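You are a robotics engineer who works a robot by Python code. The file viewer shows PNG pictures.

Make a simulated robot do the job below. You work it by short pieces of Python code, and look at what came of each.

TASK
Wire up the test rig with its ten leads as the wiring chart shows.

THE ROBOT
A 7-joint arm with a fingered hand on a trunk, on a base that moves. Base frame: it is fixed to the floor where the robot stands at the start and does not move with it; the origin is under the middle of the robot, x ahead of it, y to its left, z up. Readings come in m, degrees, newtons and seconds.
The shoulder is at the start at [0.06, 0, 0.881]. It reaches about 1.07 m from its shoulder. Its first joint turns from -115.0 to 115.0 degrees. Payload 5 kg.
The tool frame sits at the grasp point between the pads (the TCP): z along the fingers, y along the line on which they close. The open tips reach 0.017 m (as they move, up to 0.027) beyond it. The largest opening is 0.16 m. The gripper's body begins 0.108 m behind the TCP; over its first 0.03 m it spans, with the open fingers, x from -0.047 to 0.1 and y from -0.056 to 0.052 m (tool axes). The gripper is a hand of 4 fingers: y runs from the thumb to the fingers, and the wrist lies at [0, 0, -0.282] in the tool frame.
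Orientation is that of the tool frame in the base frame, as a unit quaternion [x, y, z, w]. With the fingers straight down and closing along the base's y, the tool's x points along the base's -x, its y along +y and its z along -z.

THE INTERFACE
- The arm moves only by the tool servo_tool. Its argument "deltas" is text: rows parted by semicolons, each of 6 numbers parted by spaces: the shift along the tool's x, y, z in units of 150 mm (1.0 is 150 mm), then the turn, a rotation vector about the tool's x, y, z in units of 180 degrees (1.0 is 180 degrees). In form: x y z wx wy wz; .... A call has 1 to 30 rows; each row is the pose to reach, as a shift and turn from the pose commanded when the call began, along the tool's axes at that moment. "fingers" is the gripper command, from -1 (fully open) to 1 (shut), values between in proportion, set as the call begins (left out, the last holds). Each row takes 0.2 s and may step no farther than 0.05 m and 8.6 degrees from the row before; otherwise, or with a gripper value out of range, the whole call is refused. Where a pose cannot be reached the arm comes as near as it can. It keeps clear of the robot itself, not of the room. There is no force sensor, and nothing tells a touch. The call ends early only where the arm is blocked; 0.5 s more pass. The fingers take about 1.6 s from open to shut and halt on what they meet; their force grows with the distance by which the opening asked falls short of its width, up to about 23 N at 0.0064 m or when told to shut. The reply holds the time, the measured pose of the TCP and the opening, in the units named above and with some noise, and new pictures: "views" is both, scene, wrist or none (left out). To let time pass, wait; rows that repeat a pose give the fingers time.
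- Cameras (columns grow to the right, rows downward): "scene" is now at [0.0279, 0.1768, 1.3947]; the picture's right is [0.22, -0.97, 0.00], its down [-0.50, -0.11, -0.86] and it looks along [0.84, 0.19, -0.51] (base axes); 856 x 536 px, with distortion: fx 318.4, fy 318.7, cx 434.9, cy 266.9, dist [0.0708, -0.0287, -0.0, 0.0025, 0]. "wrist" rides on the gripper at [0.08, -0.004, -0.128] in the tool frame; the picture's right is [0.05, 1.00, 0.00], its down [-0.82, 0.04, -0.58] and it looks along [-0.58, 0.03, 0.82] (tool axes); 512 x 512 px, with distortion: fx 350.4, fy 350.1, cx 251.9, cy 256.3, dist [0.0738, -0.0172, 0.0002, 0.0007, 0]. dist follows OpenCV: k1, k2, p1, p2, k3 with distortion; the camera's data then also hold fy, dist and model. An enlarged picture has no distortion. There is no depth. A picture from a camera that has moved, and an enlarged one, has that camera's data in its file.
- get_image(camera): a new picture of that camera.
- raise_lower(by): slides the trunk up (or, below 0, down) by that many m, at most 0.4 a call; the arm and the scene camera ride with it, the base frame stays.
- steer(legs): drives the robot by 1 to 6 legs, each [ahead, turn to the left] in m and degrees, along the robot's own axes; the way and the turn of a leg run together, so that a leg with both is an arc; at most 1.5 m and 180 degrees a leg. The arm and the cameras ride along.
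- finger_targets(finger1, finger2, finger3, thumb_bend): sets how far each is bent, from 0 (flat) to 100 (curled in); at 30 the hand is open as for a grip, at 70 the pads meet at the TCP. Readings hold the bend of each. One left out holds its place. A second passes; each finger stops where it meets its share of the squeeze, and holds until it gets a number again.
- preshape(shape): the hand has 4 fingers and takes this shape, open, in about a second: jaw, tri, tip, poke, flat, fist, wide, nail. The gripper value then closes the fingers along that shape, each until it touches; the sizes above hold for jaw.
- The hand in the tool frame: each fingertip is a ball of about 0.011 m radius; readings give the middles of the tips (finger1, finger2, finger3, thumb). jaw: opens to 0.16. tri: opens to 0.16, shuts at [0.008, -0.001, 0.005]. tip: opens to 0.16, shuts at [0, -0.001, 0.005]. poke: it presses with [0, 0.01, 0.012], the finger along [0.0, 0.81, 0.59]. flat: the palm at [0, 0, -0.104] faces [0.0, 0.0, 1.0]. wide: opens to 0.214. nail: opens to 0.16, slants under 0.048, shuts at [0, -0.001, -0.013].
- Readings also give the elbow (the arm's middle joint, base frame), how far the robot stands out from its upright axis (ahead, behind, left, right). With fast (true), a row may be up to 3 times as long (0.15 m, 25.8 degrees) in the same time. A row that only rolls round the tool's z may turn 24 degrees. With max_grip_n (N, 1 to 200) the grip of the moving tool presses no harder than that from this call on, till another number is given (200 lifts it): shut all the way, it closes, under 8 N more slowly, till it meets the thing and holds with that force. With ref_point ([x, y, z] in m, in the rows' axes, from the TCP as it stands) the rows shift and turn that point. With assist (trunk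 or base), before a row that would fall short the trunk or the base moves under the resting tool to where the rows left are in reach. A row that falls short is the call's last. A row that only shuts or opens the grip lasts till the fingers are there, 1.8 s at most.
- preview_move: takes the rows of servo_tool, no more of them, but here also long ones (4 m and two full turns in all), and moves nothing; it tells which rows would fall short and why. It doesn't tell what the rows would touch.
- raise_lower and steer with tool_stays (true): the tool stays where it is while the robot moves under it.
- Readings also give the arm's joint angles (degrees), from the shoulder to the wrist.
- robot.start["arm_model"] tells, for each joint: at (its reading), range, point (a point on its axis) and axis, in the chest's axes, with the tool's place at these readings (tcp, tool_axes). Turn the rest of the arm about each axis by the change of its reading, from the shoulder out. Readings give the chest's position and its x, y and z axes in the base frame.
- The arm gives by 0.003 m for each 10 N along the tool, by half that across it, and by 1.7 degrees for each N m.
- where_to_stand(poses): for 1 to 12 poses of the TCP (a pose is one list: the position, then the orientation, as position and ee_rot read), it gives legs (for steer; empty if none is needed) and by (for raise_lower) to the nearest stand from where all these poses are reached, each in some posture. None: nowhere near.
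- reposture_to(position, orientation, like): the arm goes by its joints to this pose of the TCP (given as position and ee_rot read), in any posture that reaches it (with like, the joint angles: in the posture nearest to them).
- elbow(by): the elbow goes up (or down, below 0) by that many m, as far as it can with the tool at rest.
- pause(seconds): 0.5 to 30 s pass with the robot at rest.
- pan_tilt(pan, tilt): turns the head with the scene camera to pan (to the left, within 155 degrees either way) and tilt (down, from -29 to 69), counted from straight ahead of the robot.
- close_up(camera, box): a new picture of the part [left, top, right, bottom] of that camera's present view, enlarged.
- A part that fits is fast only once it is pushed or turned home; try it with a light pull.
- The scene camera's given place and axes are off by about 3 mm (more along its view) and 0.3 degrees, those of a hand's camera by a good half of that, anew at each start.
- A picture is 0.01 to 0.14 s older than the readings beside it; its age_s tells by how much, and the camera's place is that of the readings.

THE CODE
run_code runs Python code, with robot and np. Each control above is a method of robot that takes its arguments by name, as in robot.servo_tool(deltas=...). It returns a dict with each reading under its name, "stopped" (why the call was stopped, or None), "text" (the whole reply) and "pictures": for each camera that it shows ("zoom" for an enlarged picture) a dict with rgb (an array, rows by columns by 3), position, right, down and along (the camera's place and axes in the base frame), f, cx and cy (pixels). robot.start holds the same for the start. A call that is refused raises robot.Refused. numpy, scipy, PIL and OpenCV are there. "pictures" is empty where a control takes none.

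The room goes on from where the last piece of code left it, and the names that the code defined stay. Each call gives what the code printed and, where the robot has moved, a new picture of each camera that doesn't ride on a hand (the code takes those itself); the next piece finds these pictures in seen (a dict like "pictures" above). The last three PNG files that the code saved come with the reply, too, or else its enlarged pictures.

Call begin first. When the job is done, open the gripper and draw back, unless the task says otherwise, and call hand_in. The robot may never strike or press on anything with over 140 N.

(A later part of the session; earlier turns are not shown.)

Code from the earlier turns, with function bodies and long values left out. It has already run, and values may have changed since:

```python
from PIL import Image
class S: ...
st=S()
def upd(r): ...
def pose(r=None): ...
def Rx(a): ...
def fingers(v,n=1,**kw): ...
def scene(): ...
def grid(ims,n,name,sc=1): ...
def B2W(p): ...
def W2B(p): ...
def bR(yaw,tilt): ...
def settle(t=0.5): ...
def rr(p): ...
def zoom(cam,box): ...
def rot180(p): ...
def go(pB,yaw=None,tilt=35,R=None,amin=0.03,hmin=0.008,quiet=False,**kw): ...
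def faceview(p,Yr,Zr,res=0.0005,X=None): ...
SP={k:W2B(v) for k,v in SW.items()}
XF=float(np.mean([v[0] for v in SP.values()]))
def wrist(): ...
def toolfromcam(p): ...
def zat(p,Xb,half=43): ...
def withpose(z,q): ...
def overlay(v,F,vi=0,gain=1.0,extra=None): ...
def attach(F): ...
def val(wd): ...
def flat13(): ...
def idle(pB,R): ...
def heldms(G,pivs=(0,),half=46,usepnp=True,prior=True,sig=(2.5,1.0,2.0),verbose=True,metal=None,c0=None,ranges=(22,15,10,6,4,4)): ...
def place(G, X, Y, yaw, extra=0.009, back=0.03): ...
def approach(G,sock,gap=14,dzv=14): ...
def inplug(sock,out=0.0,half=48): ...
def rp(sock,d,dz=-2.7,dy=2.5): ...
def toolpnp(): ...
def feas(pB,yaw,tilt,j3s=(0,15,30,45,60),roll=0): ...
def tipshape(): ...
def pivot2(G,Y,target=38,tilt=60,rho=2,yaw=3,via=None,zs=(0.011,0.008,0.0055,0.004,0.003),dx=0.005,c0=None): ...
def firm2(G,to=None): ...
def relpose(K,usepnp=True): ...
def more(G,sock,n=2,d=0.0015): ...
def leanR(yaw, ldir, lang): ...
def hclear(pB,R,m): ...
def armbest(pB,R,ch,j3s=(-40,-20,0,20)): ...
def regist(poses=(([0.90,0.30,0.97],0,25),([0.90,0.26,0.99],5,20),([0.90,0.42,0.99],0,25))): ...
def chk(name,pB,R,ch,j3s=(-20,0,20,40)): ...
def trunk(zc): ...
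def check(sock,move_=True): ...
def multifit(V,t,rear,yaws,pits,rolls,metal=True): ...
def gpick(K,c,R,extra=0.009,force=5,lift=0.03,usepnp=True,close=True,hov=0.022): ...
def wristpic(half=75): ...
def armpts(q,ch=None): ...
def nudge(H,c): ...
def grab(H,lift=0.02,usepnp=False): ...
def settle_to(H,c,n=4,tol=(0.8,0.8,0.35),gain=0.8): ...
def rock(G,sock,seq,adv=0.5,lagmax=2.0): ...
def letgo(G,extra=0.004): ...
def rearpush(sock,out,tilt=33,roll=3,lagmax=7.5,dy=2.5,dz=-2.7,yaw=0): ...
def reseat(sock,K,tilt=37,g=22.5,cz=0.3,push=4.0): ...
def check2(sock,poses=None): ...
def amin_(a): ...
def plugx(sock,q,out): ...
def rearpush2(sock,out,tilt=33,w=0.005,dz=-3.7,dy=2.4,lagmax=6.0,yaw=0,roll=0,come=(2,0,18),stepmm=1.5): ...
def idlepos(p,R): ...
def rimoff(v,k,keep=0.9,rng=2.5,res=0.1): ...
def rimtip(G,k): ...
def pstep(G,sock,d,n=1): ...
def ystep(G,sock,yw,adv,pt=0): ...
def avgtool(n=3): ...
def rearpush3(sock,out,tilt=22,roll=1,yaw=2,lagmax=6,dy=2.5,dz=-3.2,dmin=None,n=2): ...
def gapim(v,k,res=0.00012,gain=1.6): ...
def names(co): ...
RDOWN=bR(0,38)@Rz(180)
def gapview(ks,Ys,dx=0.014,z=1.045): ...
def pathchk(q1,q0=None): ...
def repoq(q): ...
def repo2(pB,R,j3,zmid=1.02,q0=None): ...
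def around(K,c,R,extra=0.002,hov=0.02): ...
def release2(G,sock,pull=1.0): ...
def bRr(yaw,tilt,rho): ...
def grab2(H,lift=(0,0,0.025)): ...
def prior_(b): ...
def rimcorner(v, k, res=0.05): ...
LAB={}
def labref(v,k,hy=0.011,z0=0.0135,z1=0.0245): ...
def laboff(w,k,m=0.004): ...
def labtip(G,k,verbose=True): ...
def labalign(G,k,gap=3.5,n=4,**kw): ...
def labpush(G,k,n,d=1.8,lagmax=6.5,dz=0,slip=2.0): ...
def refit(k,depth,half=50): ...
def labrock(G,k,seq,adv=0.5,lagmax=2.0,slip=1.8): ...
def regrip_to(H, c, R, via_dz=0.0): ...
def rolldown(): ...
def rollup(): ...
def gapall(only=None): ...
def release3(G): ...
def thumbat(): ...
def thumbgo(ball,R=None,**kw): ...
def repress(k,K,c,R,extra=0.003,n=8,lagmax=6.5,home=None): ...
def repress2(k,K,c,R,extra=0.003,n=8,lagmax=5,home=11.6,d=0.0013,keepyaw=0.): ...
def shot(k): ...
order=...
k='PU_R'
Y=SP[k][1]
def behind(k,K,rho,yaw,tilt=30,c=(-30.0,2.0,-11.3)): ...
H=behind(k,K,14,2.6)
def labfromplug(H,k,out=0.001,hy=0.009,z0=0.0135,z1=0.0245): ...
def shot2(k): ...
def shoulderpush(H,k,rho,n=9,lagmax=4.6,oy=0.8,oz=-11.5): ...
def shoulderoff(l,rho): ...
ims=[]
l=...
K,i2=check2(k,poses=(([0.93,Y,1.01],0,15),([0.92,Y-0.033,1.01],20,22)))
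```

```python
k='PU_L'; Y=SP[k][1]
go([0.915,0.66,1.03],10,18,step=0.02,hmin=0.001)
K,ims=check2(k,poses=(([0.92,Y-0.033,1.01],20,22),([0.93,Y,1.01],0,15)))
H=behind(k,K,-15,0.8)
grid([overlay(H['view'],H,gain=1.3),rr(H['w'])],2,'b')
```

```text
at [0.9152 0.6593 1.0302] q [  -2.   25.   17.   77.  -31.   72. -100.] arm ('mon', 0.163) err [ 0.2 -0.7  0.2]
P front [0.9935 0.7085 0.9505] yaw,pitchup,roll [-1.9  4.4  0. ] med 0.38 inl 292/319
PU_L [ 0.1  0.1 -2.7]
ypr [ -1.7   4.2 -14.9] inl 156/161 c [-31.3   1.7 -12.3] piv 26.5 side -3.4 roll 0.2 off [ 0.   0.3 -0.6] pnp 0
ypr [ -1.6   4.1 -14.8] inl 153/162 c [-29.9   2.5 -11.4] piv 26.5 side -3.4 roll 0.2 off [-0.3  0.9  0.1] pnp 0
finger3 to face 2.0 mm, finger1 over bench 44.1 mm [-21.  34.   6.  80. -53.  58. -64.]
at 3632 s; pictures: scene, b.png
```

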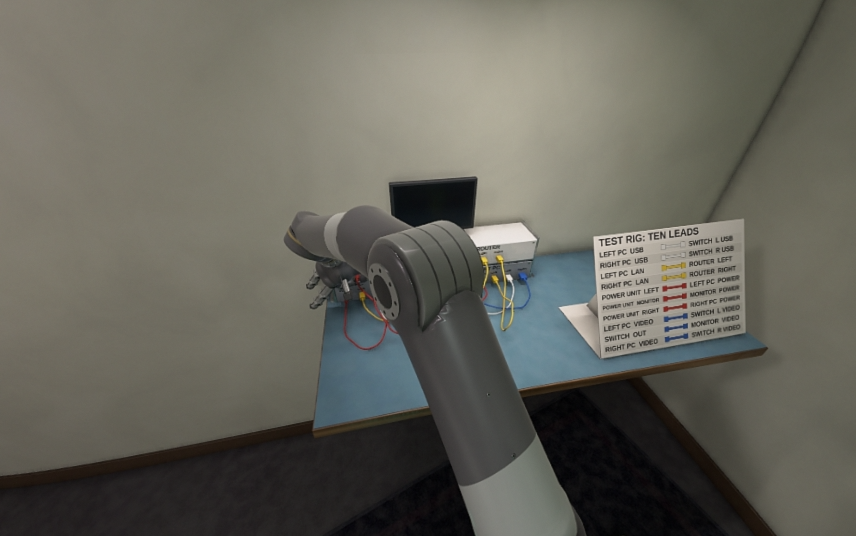

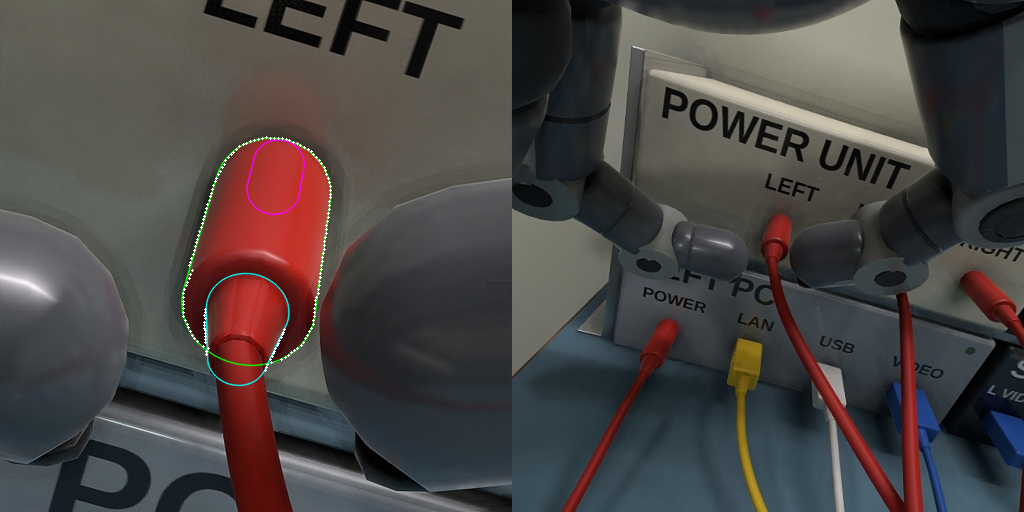

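```python
ims,l=shoulderpush(H,k,-15,n=10,oy=1.5,oz=-11.7)
shoulderoff(l,-15)
K,i2=check2(k,poses=(([0.93,Y,1.01],0,15),([0.92,Y-0.033,1.01],20,22)))
grid([ims[0],ims[len(ims)//2],ims[-1]]+i2,3,'b')
```

```text
socket seen at [2.  0.9 0.5]
target [  0.   -1.6 -11.7]
tool [-30.1   0.3 -14.3] lab 0.99 lag [ 1.2 -0.   0.8] finger3 to face 3.9 mm, 
tool [-30.6  -0.4 -13.2] lab 0.98 lag [ 1.4 -0.1  0.7] finger3 to face 4.4 mm, 
tool [-27.9  -1.4 -12.7] lab 0.98 lag [ 0.7 -0.1 -0.1] finger3 to face 1.6 mm, 
tool [-27.5  -1.3 -12.6] lab 0.98 lag [ 1.7 -0.6  0.3] finger3 to face 1.2 mm, 
tool [-27.5  -1.1 -11.8] lab 0.99 lag [ 2.2 -0.   0.5] finger3 to face 1.2 mm, 
tool [-27.6  -1.2 -11.8] lab 0.98 lag [ 3.2 -0.8  0.1] finger3 to face 1.3 mm, 
tool [-27.5  -1.3 -11.8] lab 0.98 lag [ 3.8 -1.   0.2] finger3 to face 1.2 mm, 
tool [-25.5  -1.2 -11.4] lab 0.98 lag [ 3.6 -1.3 -0.1] finger3 to face -0.7 mm,
tool [-25.2  -1.4 -11.6] lab 0.97 lag [ 4.  -1.4 -0.2] finger3 to face -0.8 mm,
tool [-25.   -1.5 -11.6] lab 0.98 lag [ 4.5 -1.4 -0.2] finger3 to face -1.0 mm,
tool [-26.9  -1.4 -11.2] lab 0.97 lag [ 6.  -1.5  0. ] finger3 to face 0.9 mm, 
P front [0.9917 0.7074 0.955 ] yaw,pitchup,roll [ 0.4 -1.3  0. ] med 0.60 inl 211/308
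PU_L [-1.7 -1.1  1.8]
at 3656 s; pictures: scene, b.png
```

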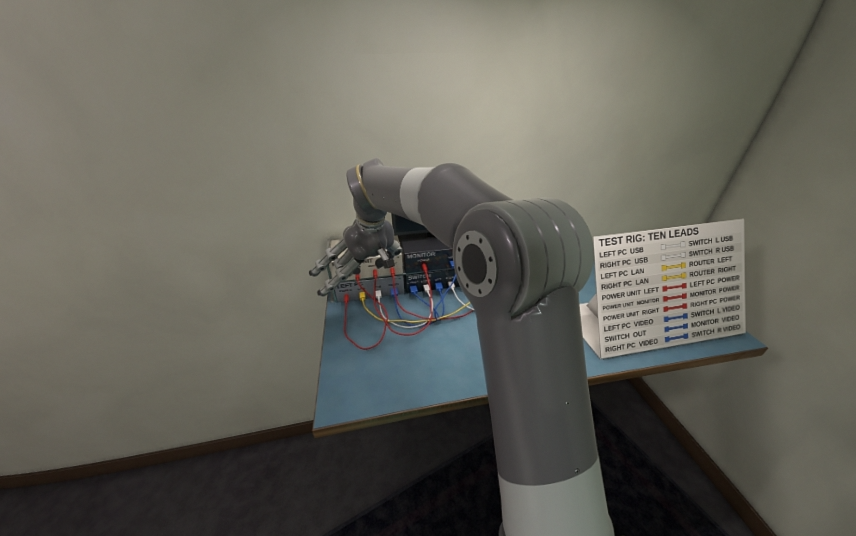

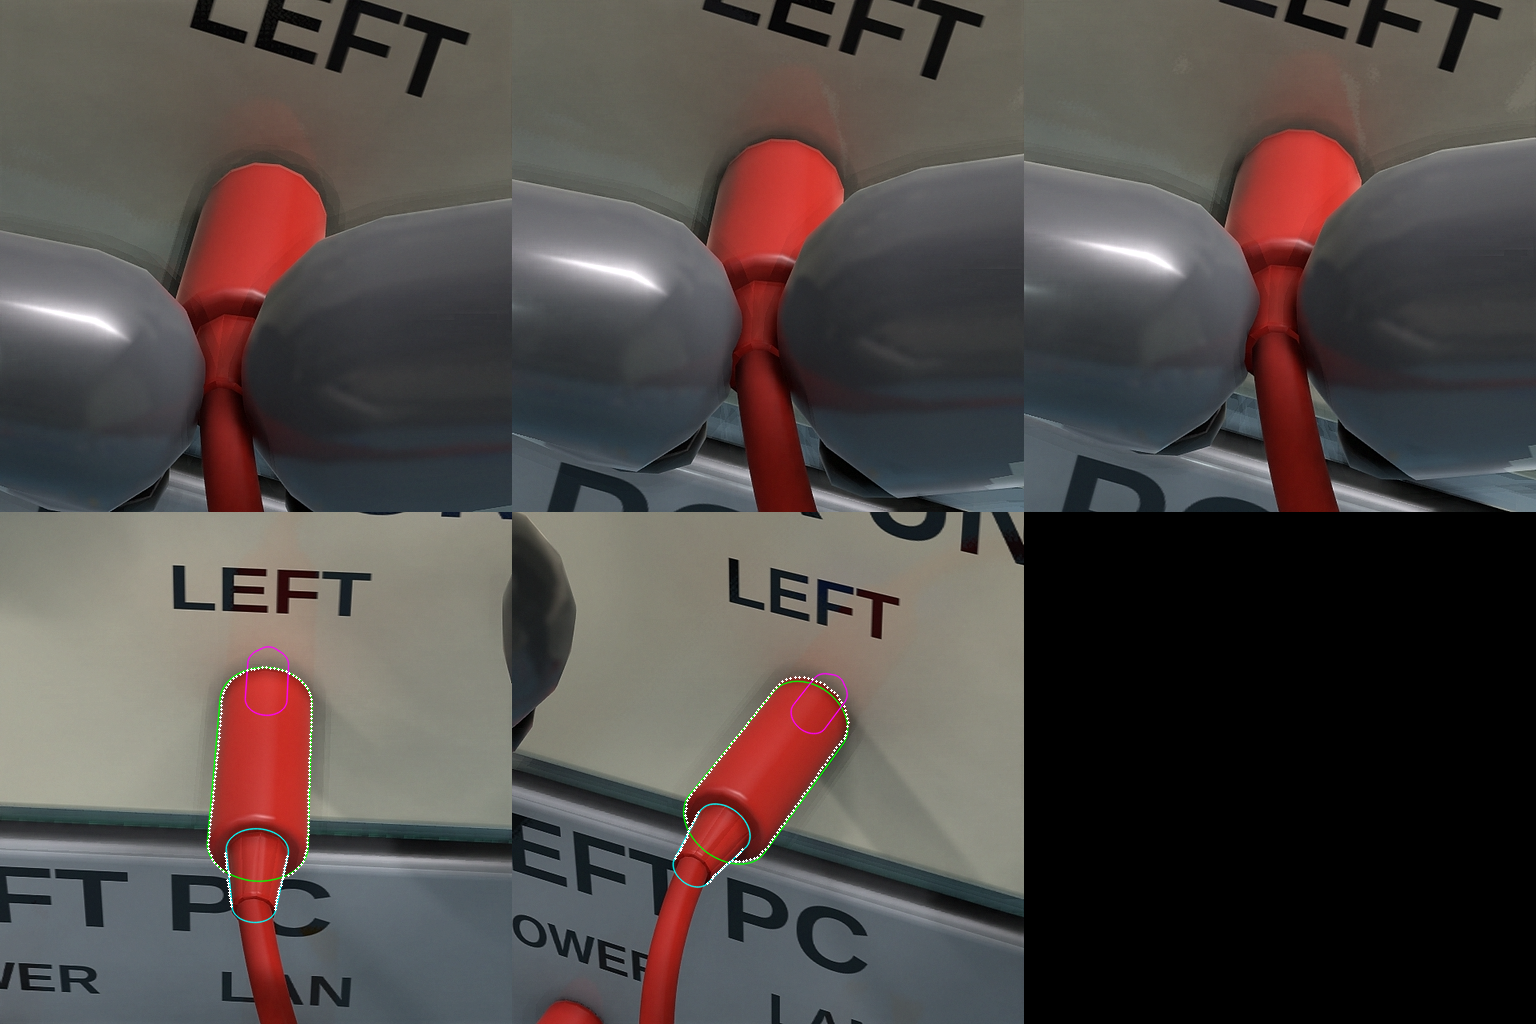

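```python
go([0.88,0.62,1.07],0,30,step=0.02)
rolldown(); GV=gapall()
grid([gapim(GV[k_],k_)[:330] for k_ in order],6,'b')
grid([gapim(GV[k_],k_,res=0.00008)[60:220] for k_ in order],4,'c')
```

```text
at [0.8787 0.6203 1.0691] q [ -0.  10.  15.  94. -28.  55. -84.] arm ('mon', 0.233) err [-1.3  0.3 -0.9]
at 3689 s; pictures: scene, b.png, c.png
```

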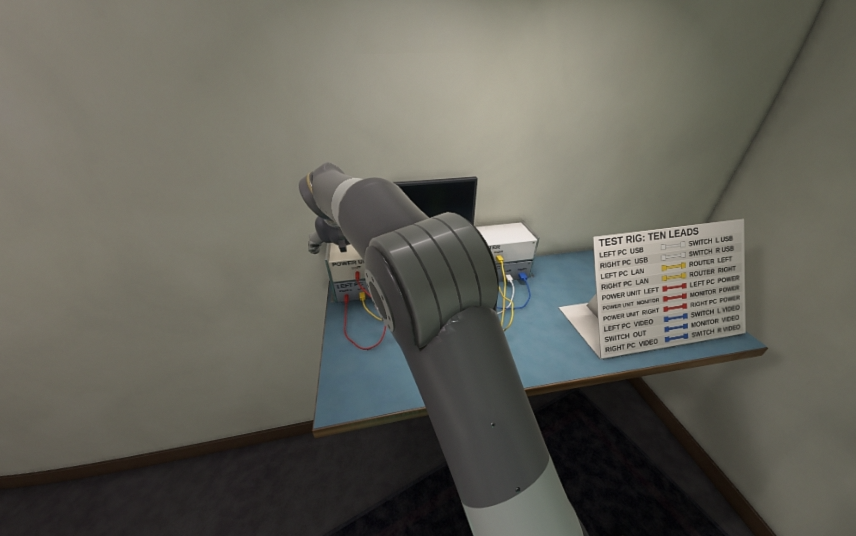

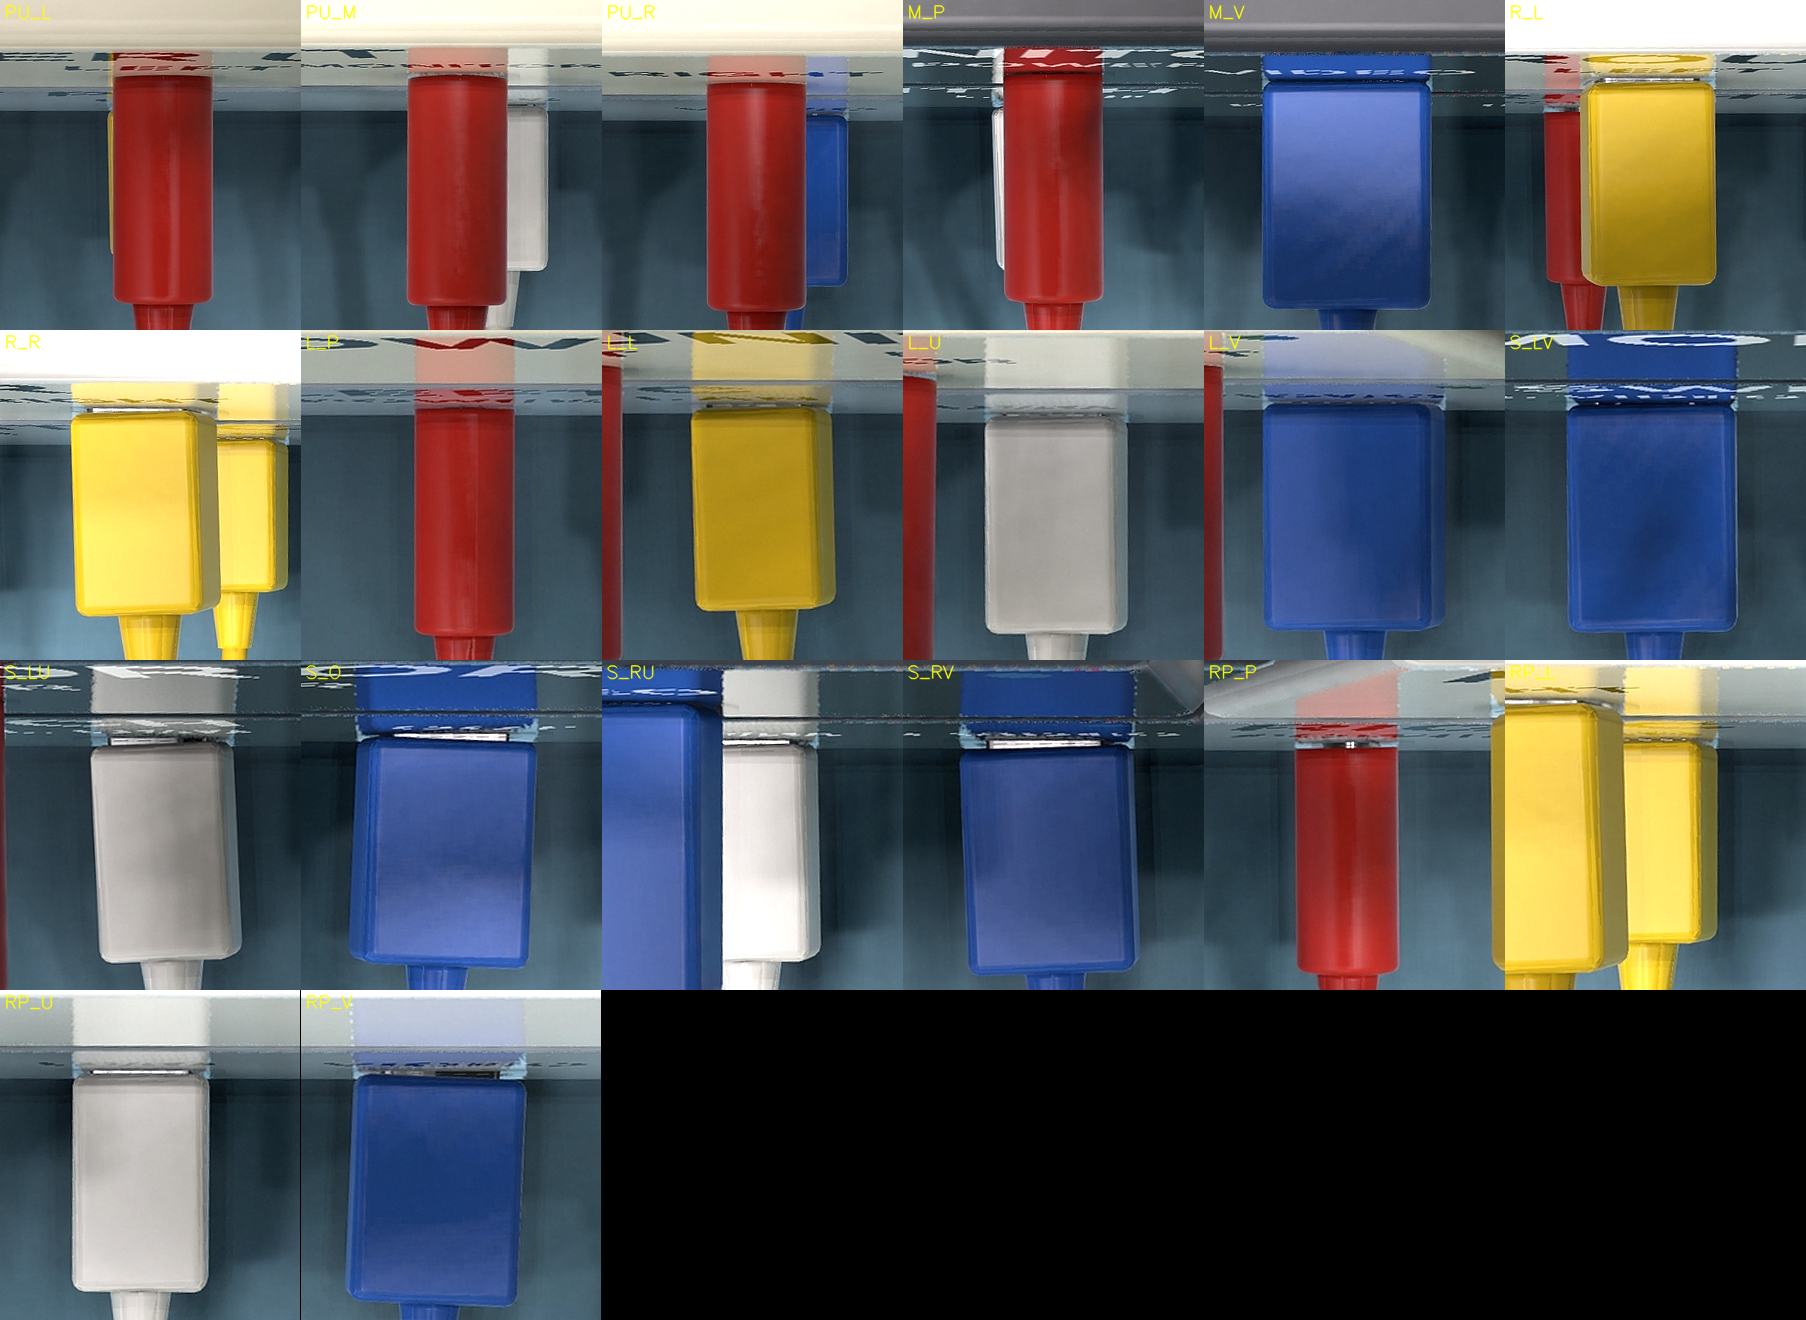

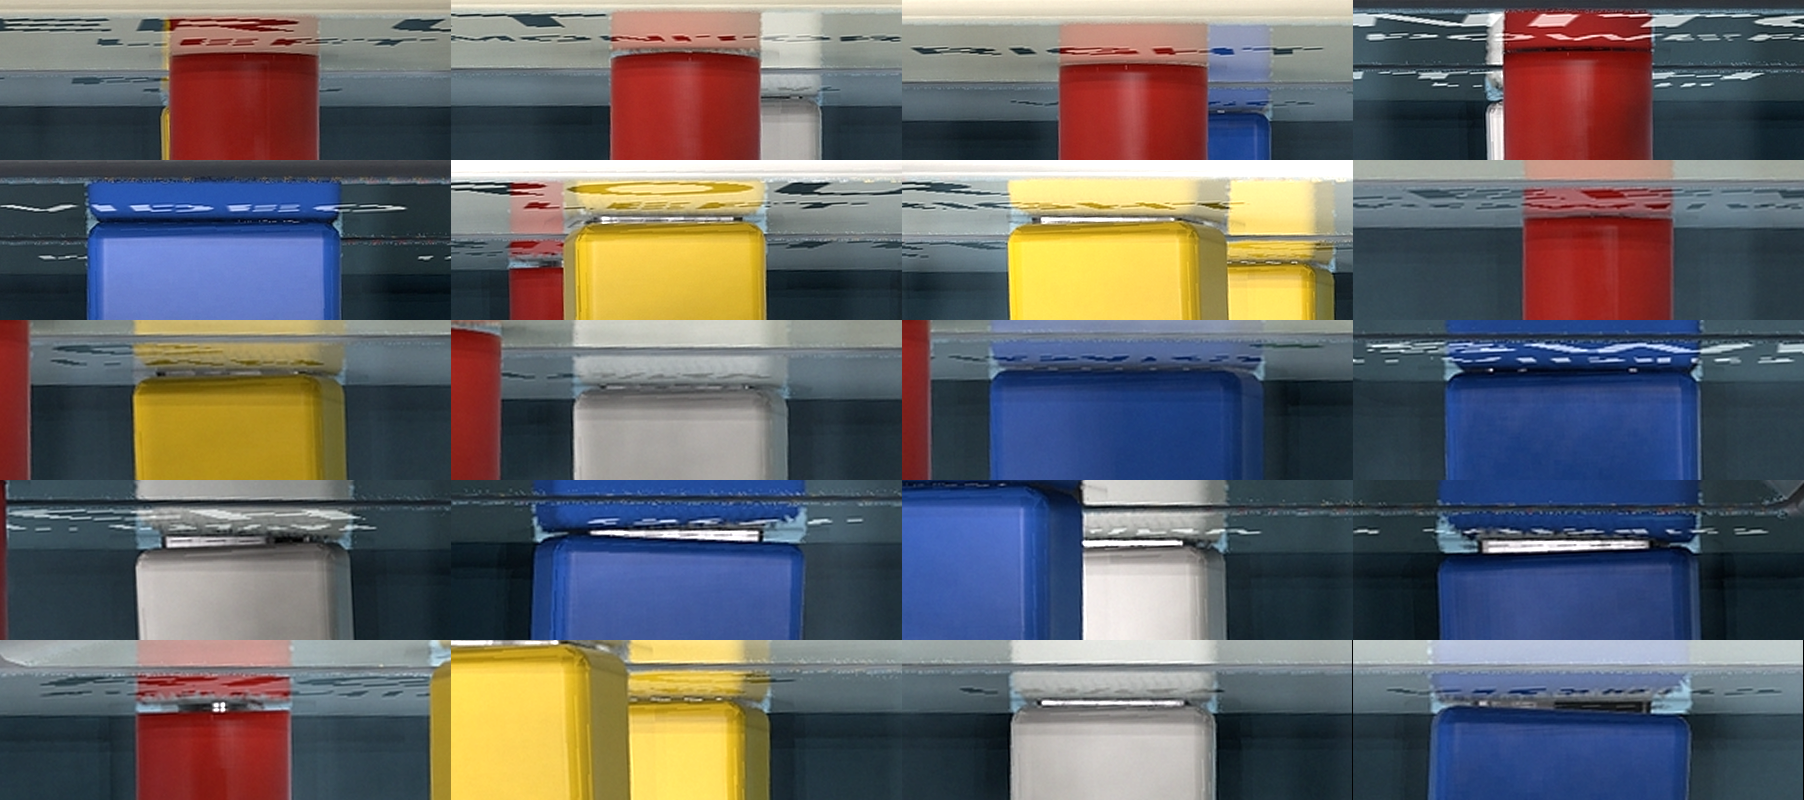

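```python
ks=['S_LU','S_O','S_RU','S_RV','RP_P','RP_V','S_LV']
OV={k_:[] for k_ in ks}
def camat(Y,dx=0.008,z=1.045):
    p=np.array([XF-dx,Y,z]); p[0]-=W2B(RDOWN@np.array([0.08,-0.004,-0.128]))[0]; go(p,R=RDOWN,quiet=True,step=0.02); settle(1.0); return wrist()
for Yc,kk in ((0.66,['S_LV']),(0.63,['S_LU']),(0.59,['S_O']),(0.56,['S_RU']),(0.51,['S_RV']),(0.45,['RP_P']),(0.39,['S_LU','S_LV']),(0.34,['S_O']),(0.30,['S_RU','RP_V']),(0.26,['S_RV']),(0.21,['RP_P'])):
    w=camat(Yc)
    for k_ in kk: OV[k_].append(withpose(zat(w,SP[k_]-[0.004,0,0],43),w))
print(W2B(w['position']))
grid([gapim(v,k_,res=0.00008)[:230] for k_ in ks for v in OV[k_]],4,'b')
```

```text
[0.9834 0.214  1.1949]
at 3710 s; pictures: scene, b.png
```

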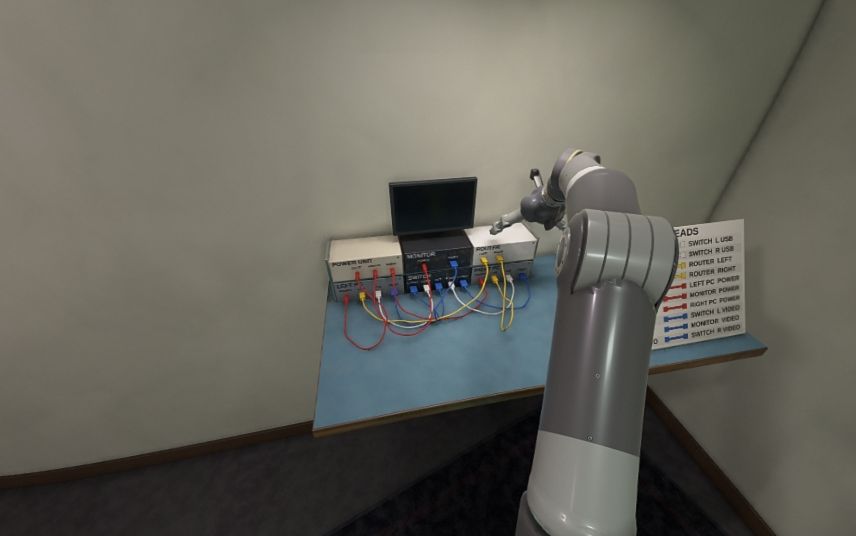

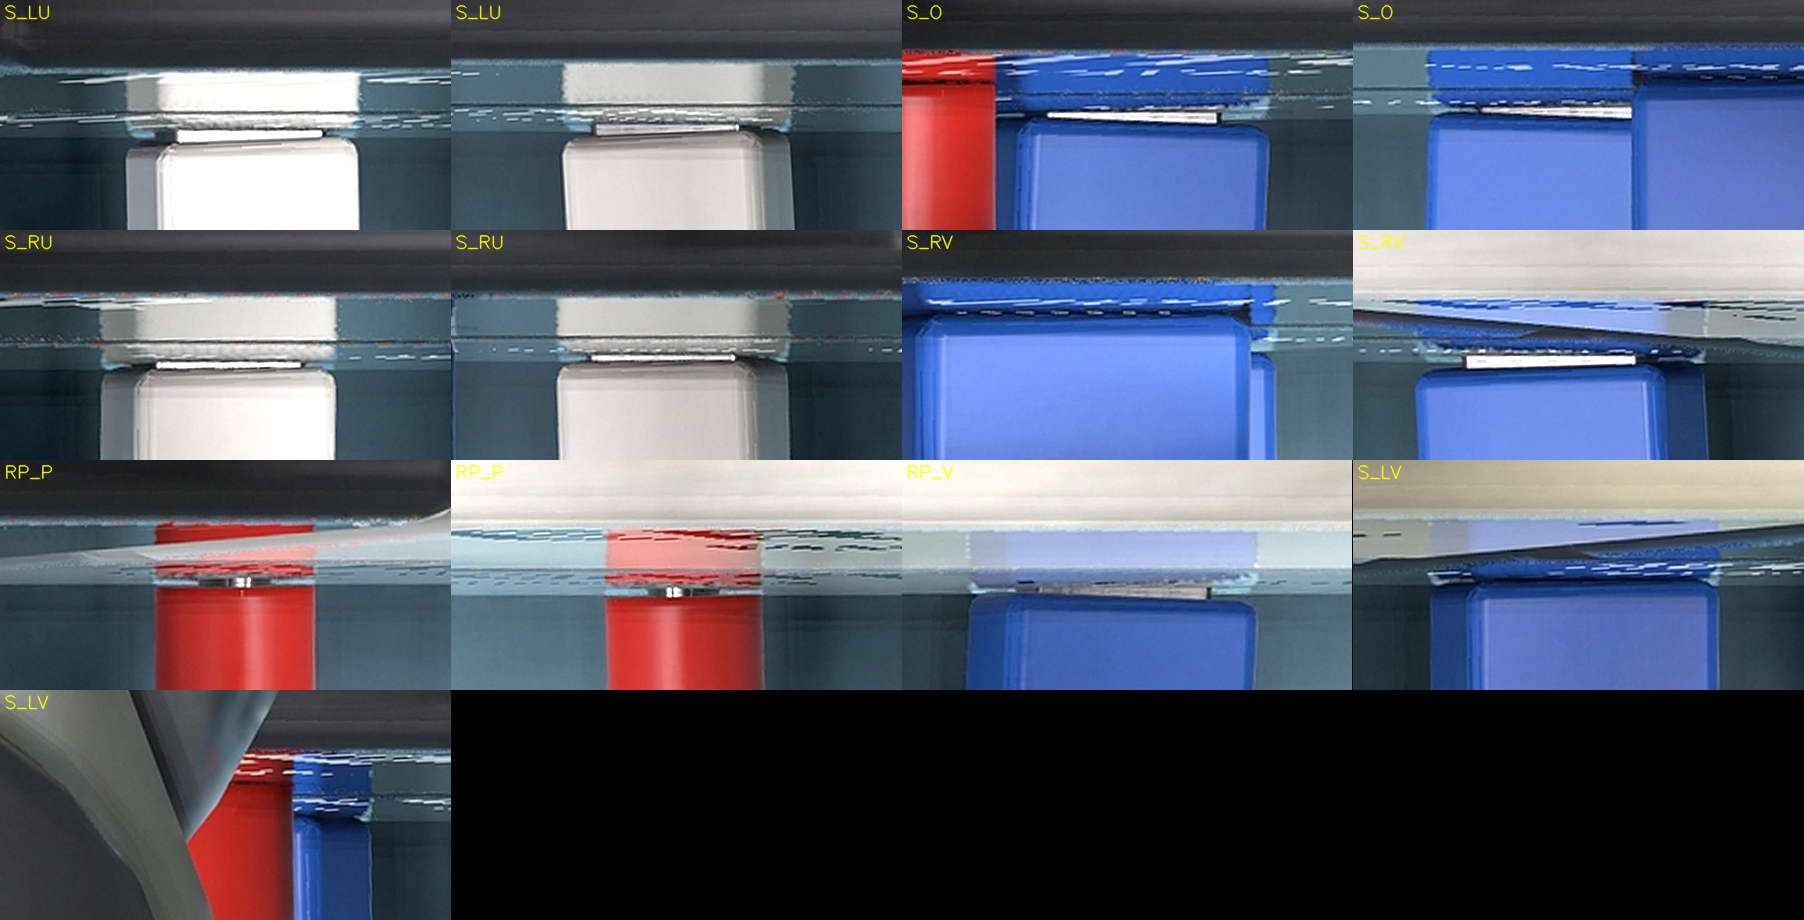

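```python
go([0.90,0.35,1.09],R=RDOWN,quiet=True)
rollup()
go([0.80,0.50,1.10],0,35,step=0.02)
w=wrist()
vs=[]
for Y_ in (0.66,0.47,0.28):
    go([0.80,Y_,1.09],0,22,step=0.02,quiet=True); settle(); w=wrist(); vs.append(rr(w))
grid(vs,3,'c')
go([0.74,0.55,1.10],0,22,step=0.02,quiet=True)
repo2([0.66,0.62,1.12],bR(0,20),120,q0=[70,45,120,120,-70,90,-70]) if False else None
s=scene(); z=zoom('scene',[585,212,755,365]); Image.fromarray(z['rgb']).save('b.png')
```

```text
at [0.7991 0.5001 1.0984] q [  11.   -8.    9.  112.   -9.   48. -106.] arm ('table', 0.311) err [-0.9  0.1 -1.6]
at 3733 s; pictures: scene, c.png, b.png
```

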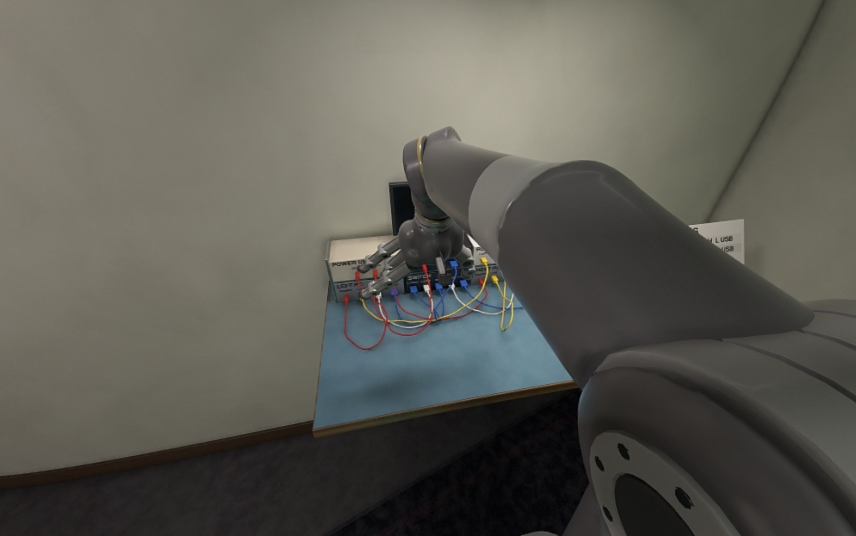

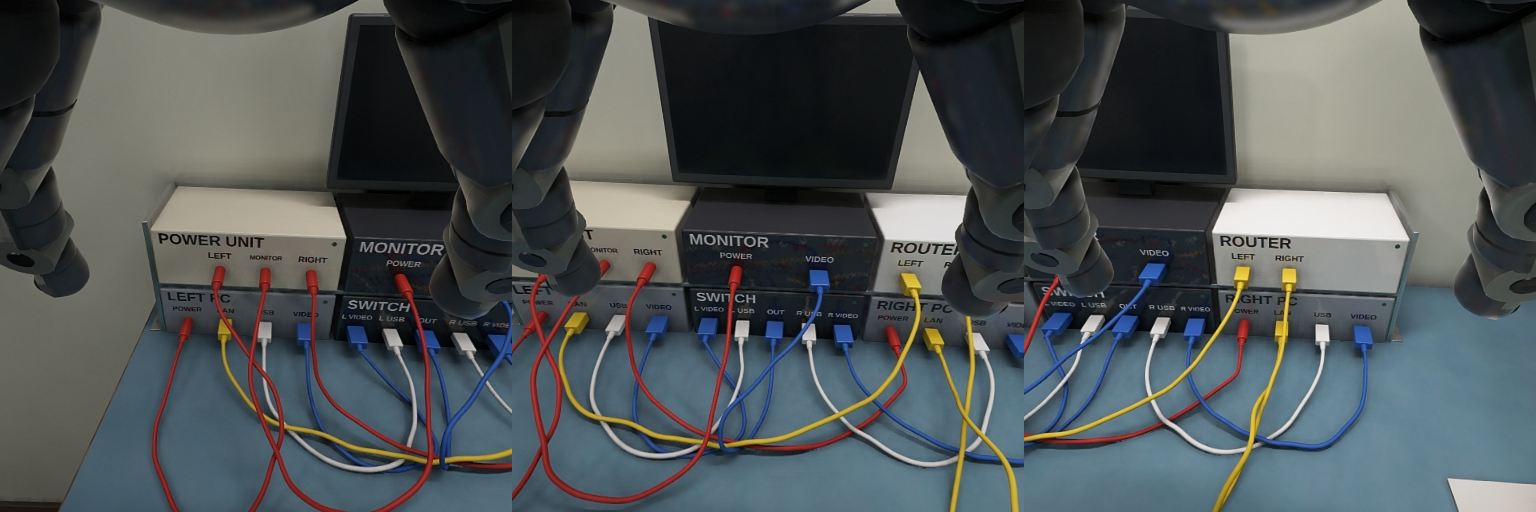

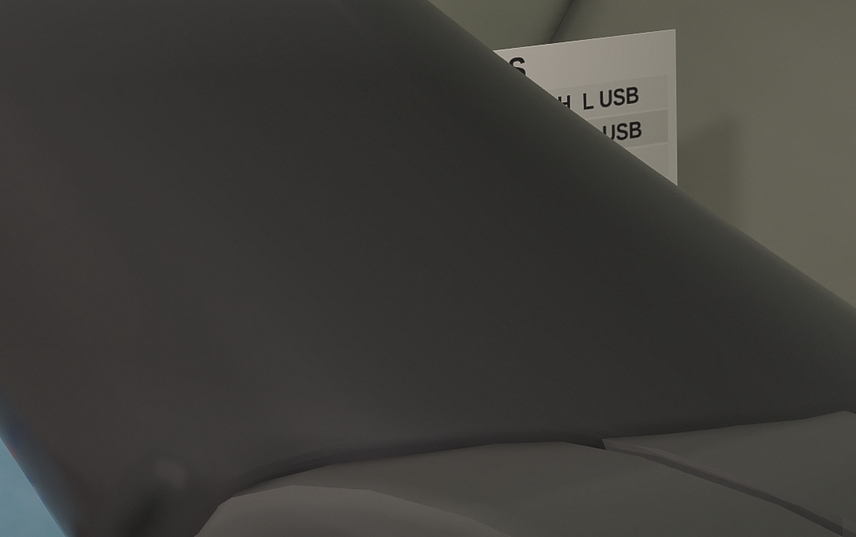

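```python
go([0.86,0.74,1.10],0,22,step=0.025)
s=scene(); z=zoom('scene',[585,212,755,365]); Image.fromarray(z['rgb']).save('b.png')
settle(); w=wrist()
print(np.round(st.r['joint angles']), st.r['shape'], st.r['bend'])
```

```text
at [0.8601 0.7402 1.0981] q [ -3.  20.  30.  77. -45.  80. -77.] arm ('mon', 0.268) err [ 0.1  0.2 -1.9]
[ -3.  20.  30.  77. -45.  80. -77.] fingers [0.0, 32.0, 0.0, 33.0]
at 3736 s; pictures: scene, b.png
```

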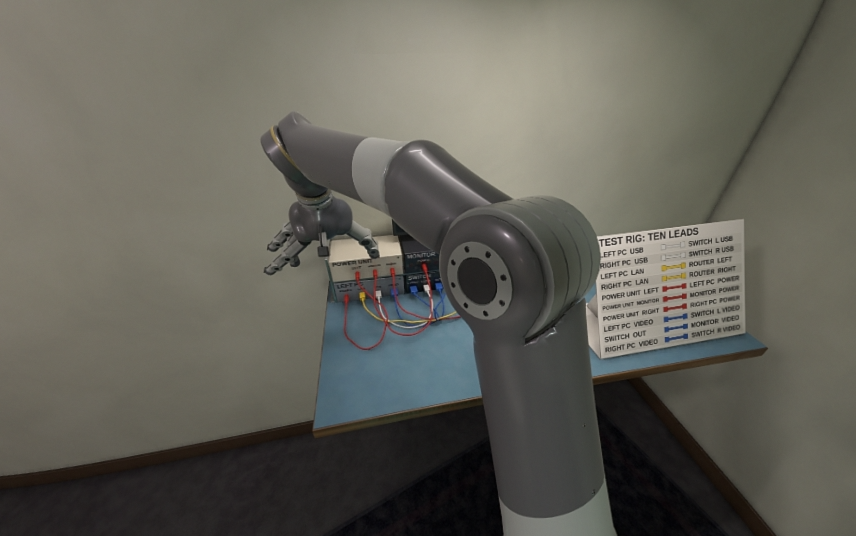

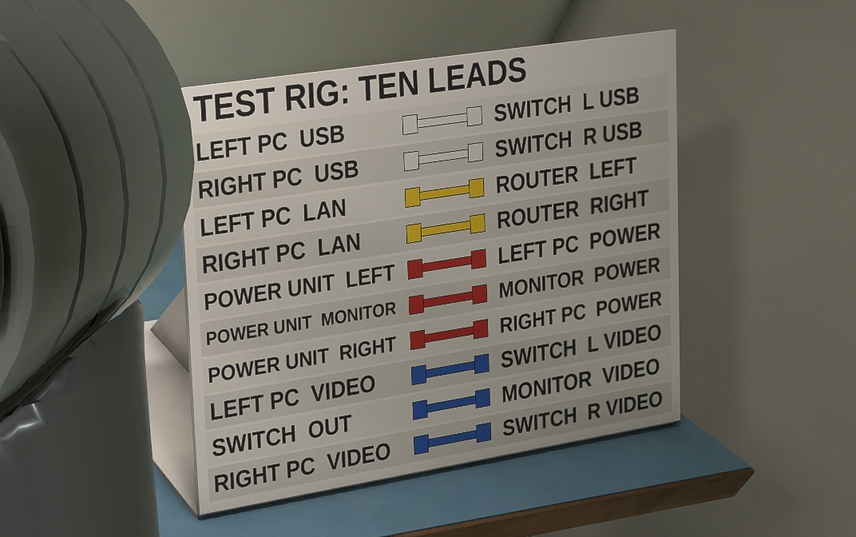

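```python
go([0.70,0.78,1.12],10,15,step=0.025)
upd(robot.preshape(shape='jaw')); st.shape='jaw'; fingers(-1,2)
go([0.62,0.85,1.12],20,10,step=0.025)
upd(robot.elbow(by=-0.0)) if False else None
upd(robot.pause(seconds=5))
s=scene(); z=zoom('scene',[315,225,555,375]); Image.fromarray(z['rgb']).save('b.png')
print(st.r['gripper_width'],W2B(pose()[0]),np.round(st.r['joint angles']))
```

```text
at [0.6996 0.7799 1.1186] q [ -3.   3.  34.  92. -34.  86. -86.] arm ('table', 0.311) err [-0.4 -0.1 -1.4]
at [0.6218 0.8494 1.1206] q [ -9.   4.  40.  90. -36.  93. -88.] arm ('table', 0.311) err [ 1.8 -0.6  0.6]
0.1587 [0.6214 0.8495 1.1204] [ -9.   4.  40.  90. -35.  93. -88.]
at 3745 s; pictures: scene, b.png
```

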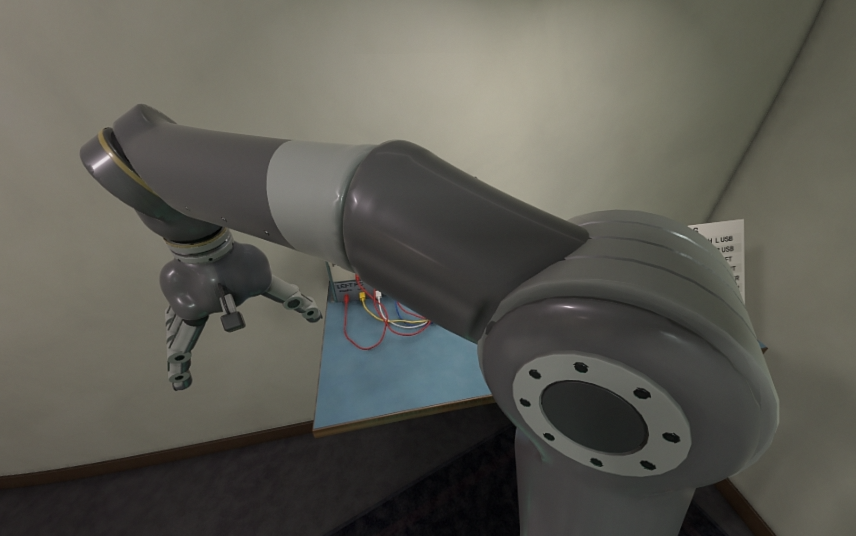

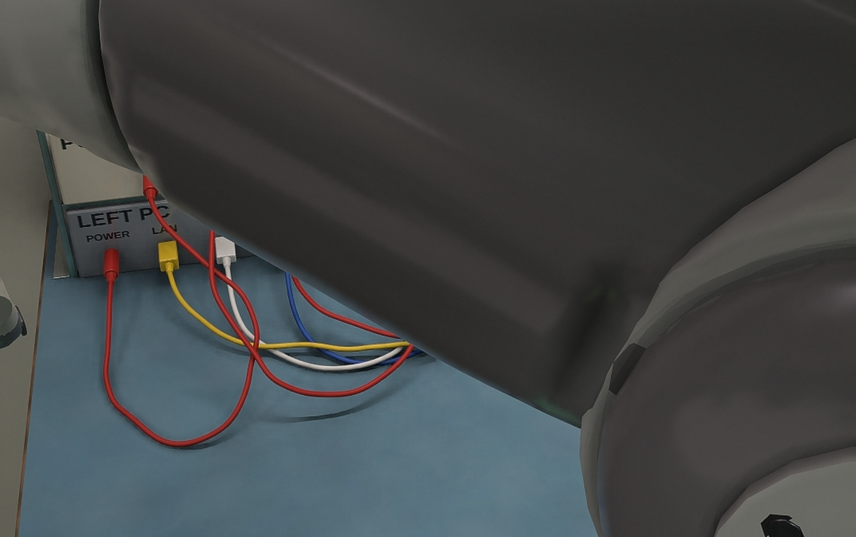

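```python
go([0.70,0.60,1.15],0,8,step=0.025)
go([0.66,0.32,1.20],-20,3,step=0.025)
upd(robot.pause(seconds=2))
s=scene(); z=zoom('scene',[315,225,555,375]); Image.fromarray(z['rgb']).save('b.png')
print(st.r['gripper_width'],W2B(pose()[0]),np.round(st.r['joint angles']))
```

```text
at [0.6989 0.6017 1.1482] q [   8.   -3.   20.   92.  -31.   99. -108.] arm ('table', 0.311) err [-1.1  1.7 -1.8]
at [0.6598 0.3204 1.1998] q [  24.    1.   -1.   81.  -39.  118. -134.] arm ('table', 0.311) err [-0.2  0.4 -0.2]
0.1587 [0.6598 0.3207 1.1998] [  24.    1.   -1.   81.  -39.  117. -134.]
at 3753 s; pictures: scene, b.png
```

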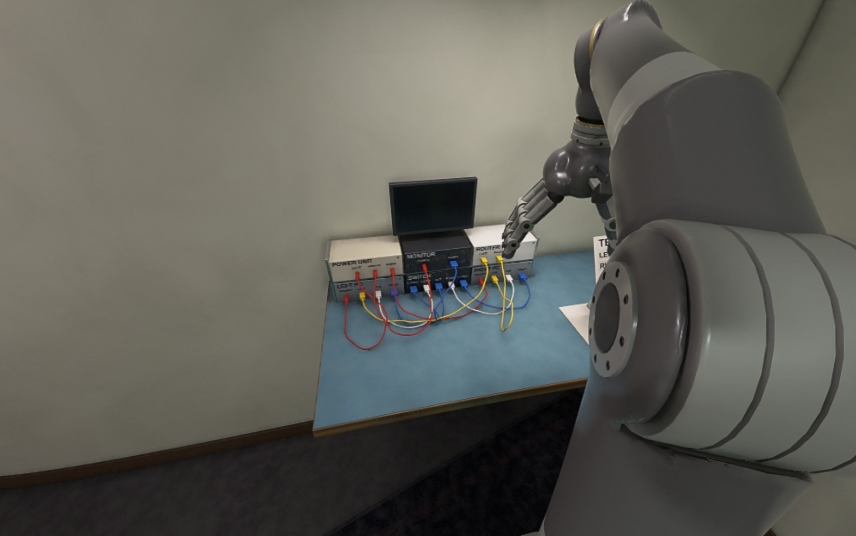

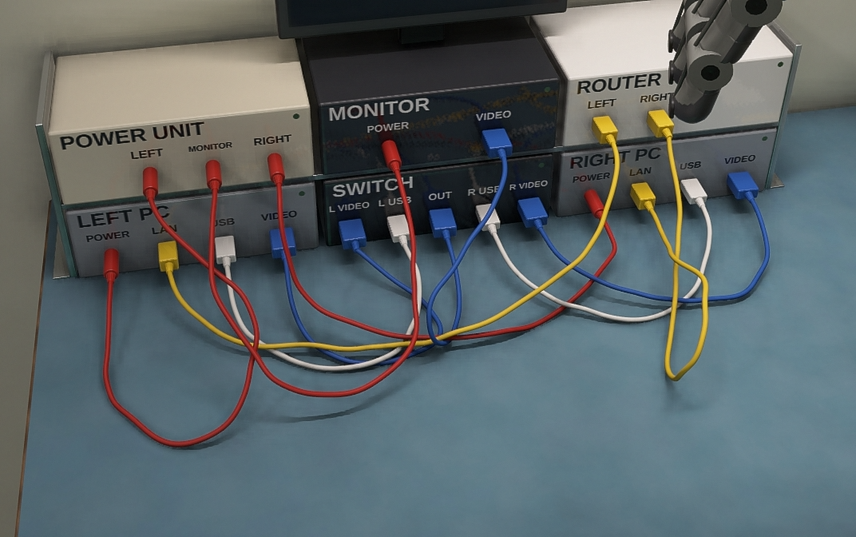

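Request:
hand_in()

```text
Handed in.
```

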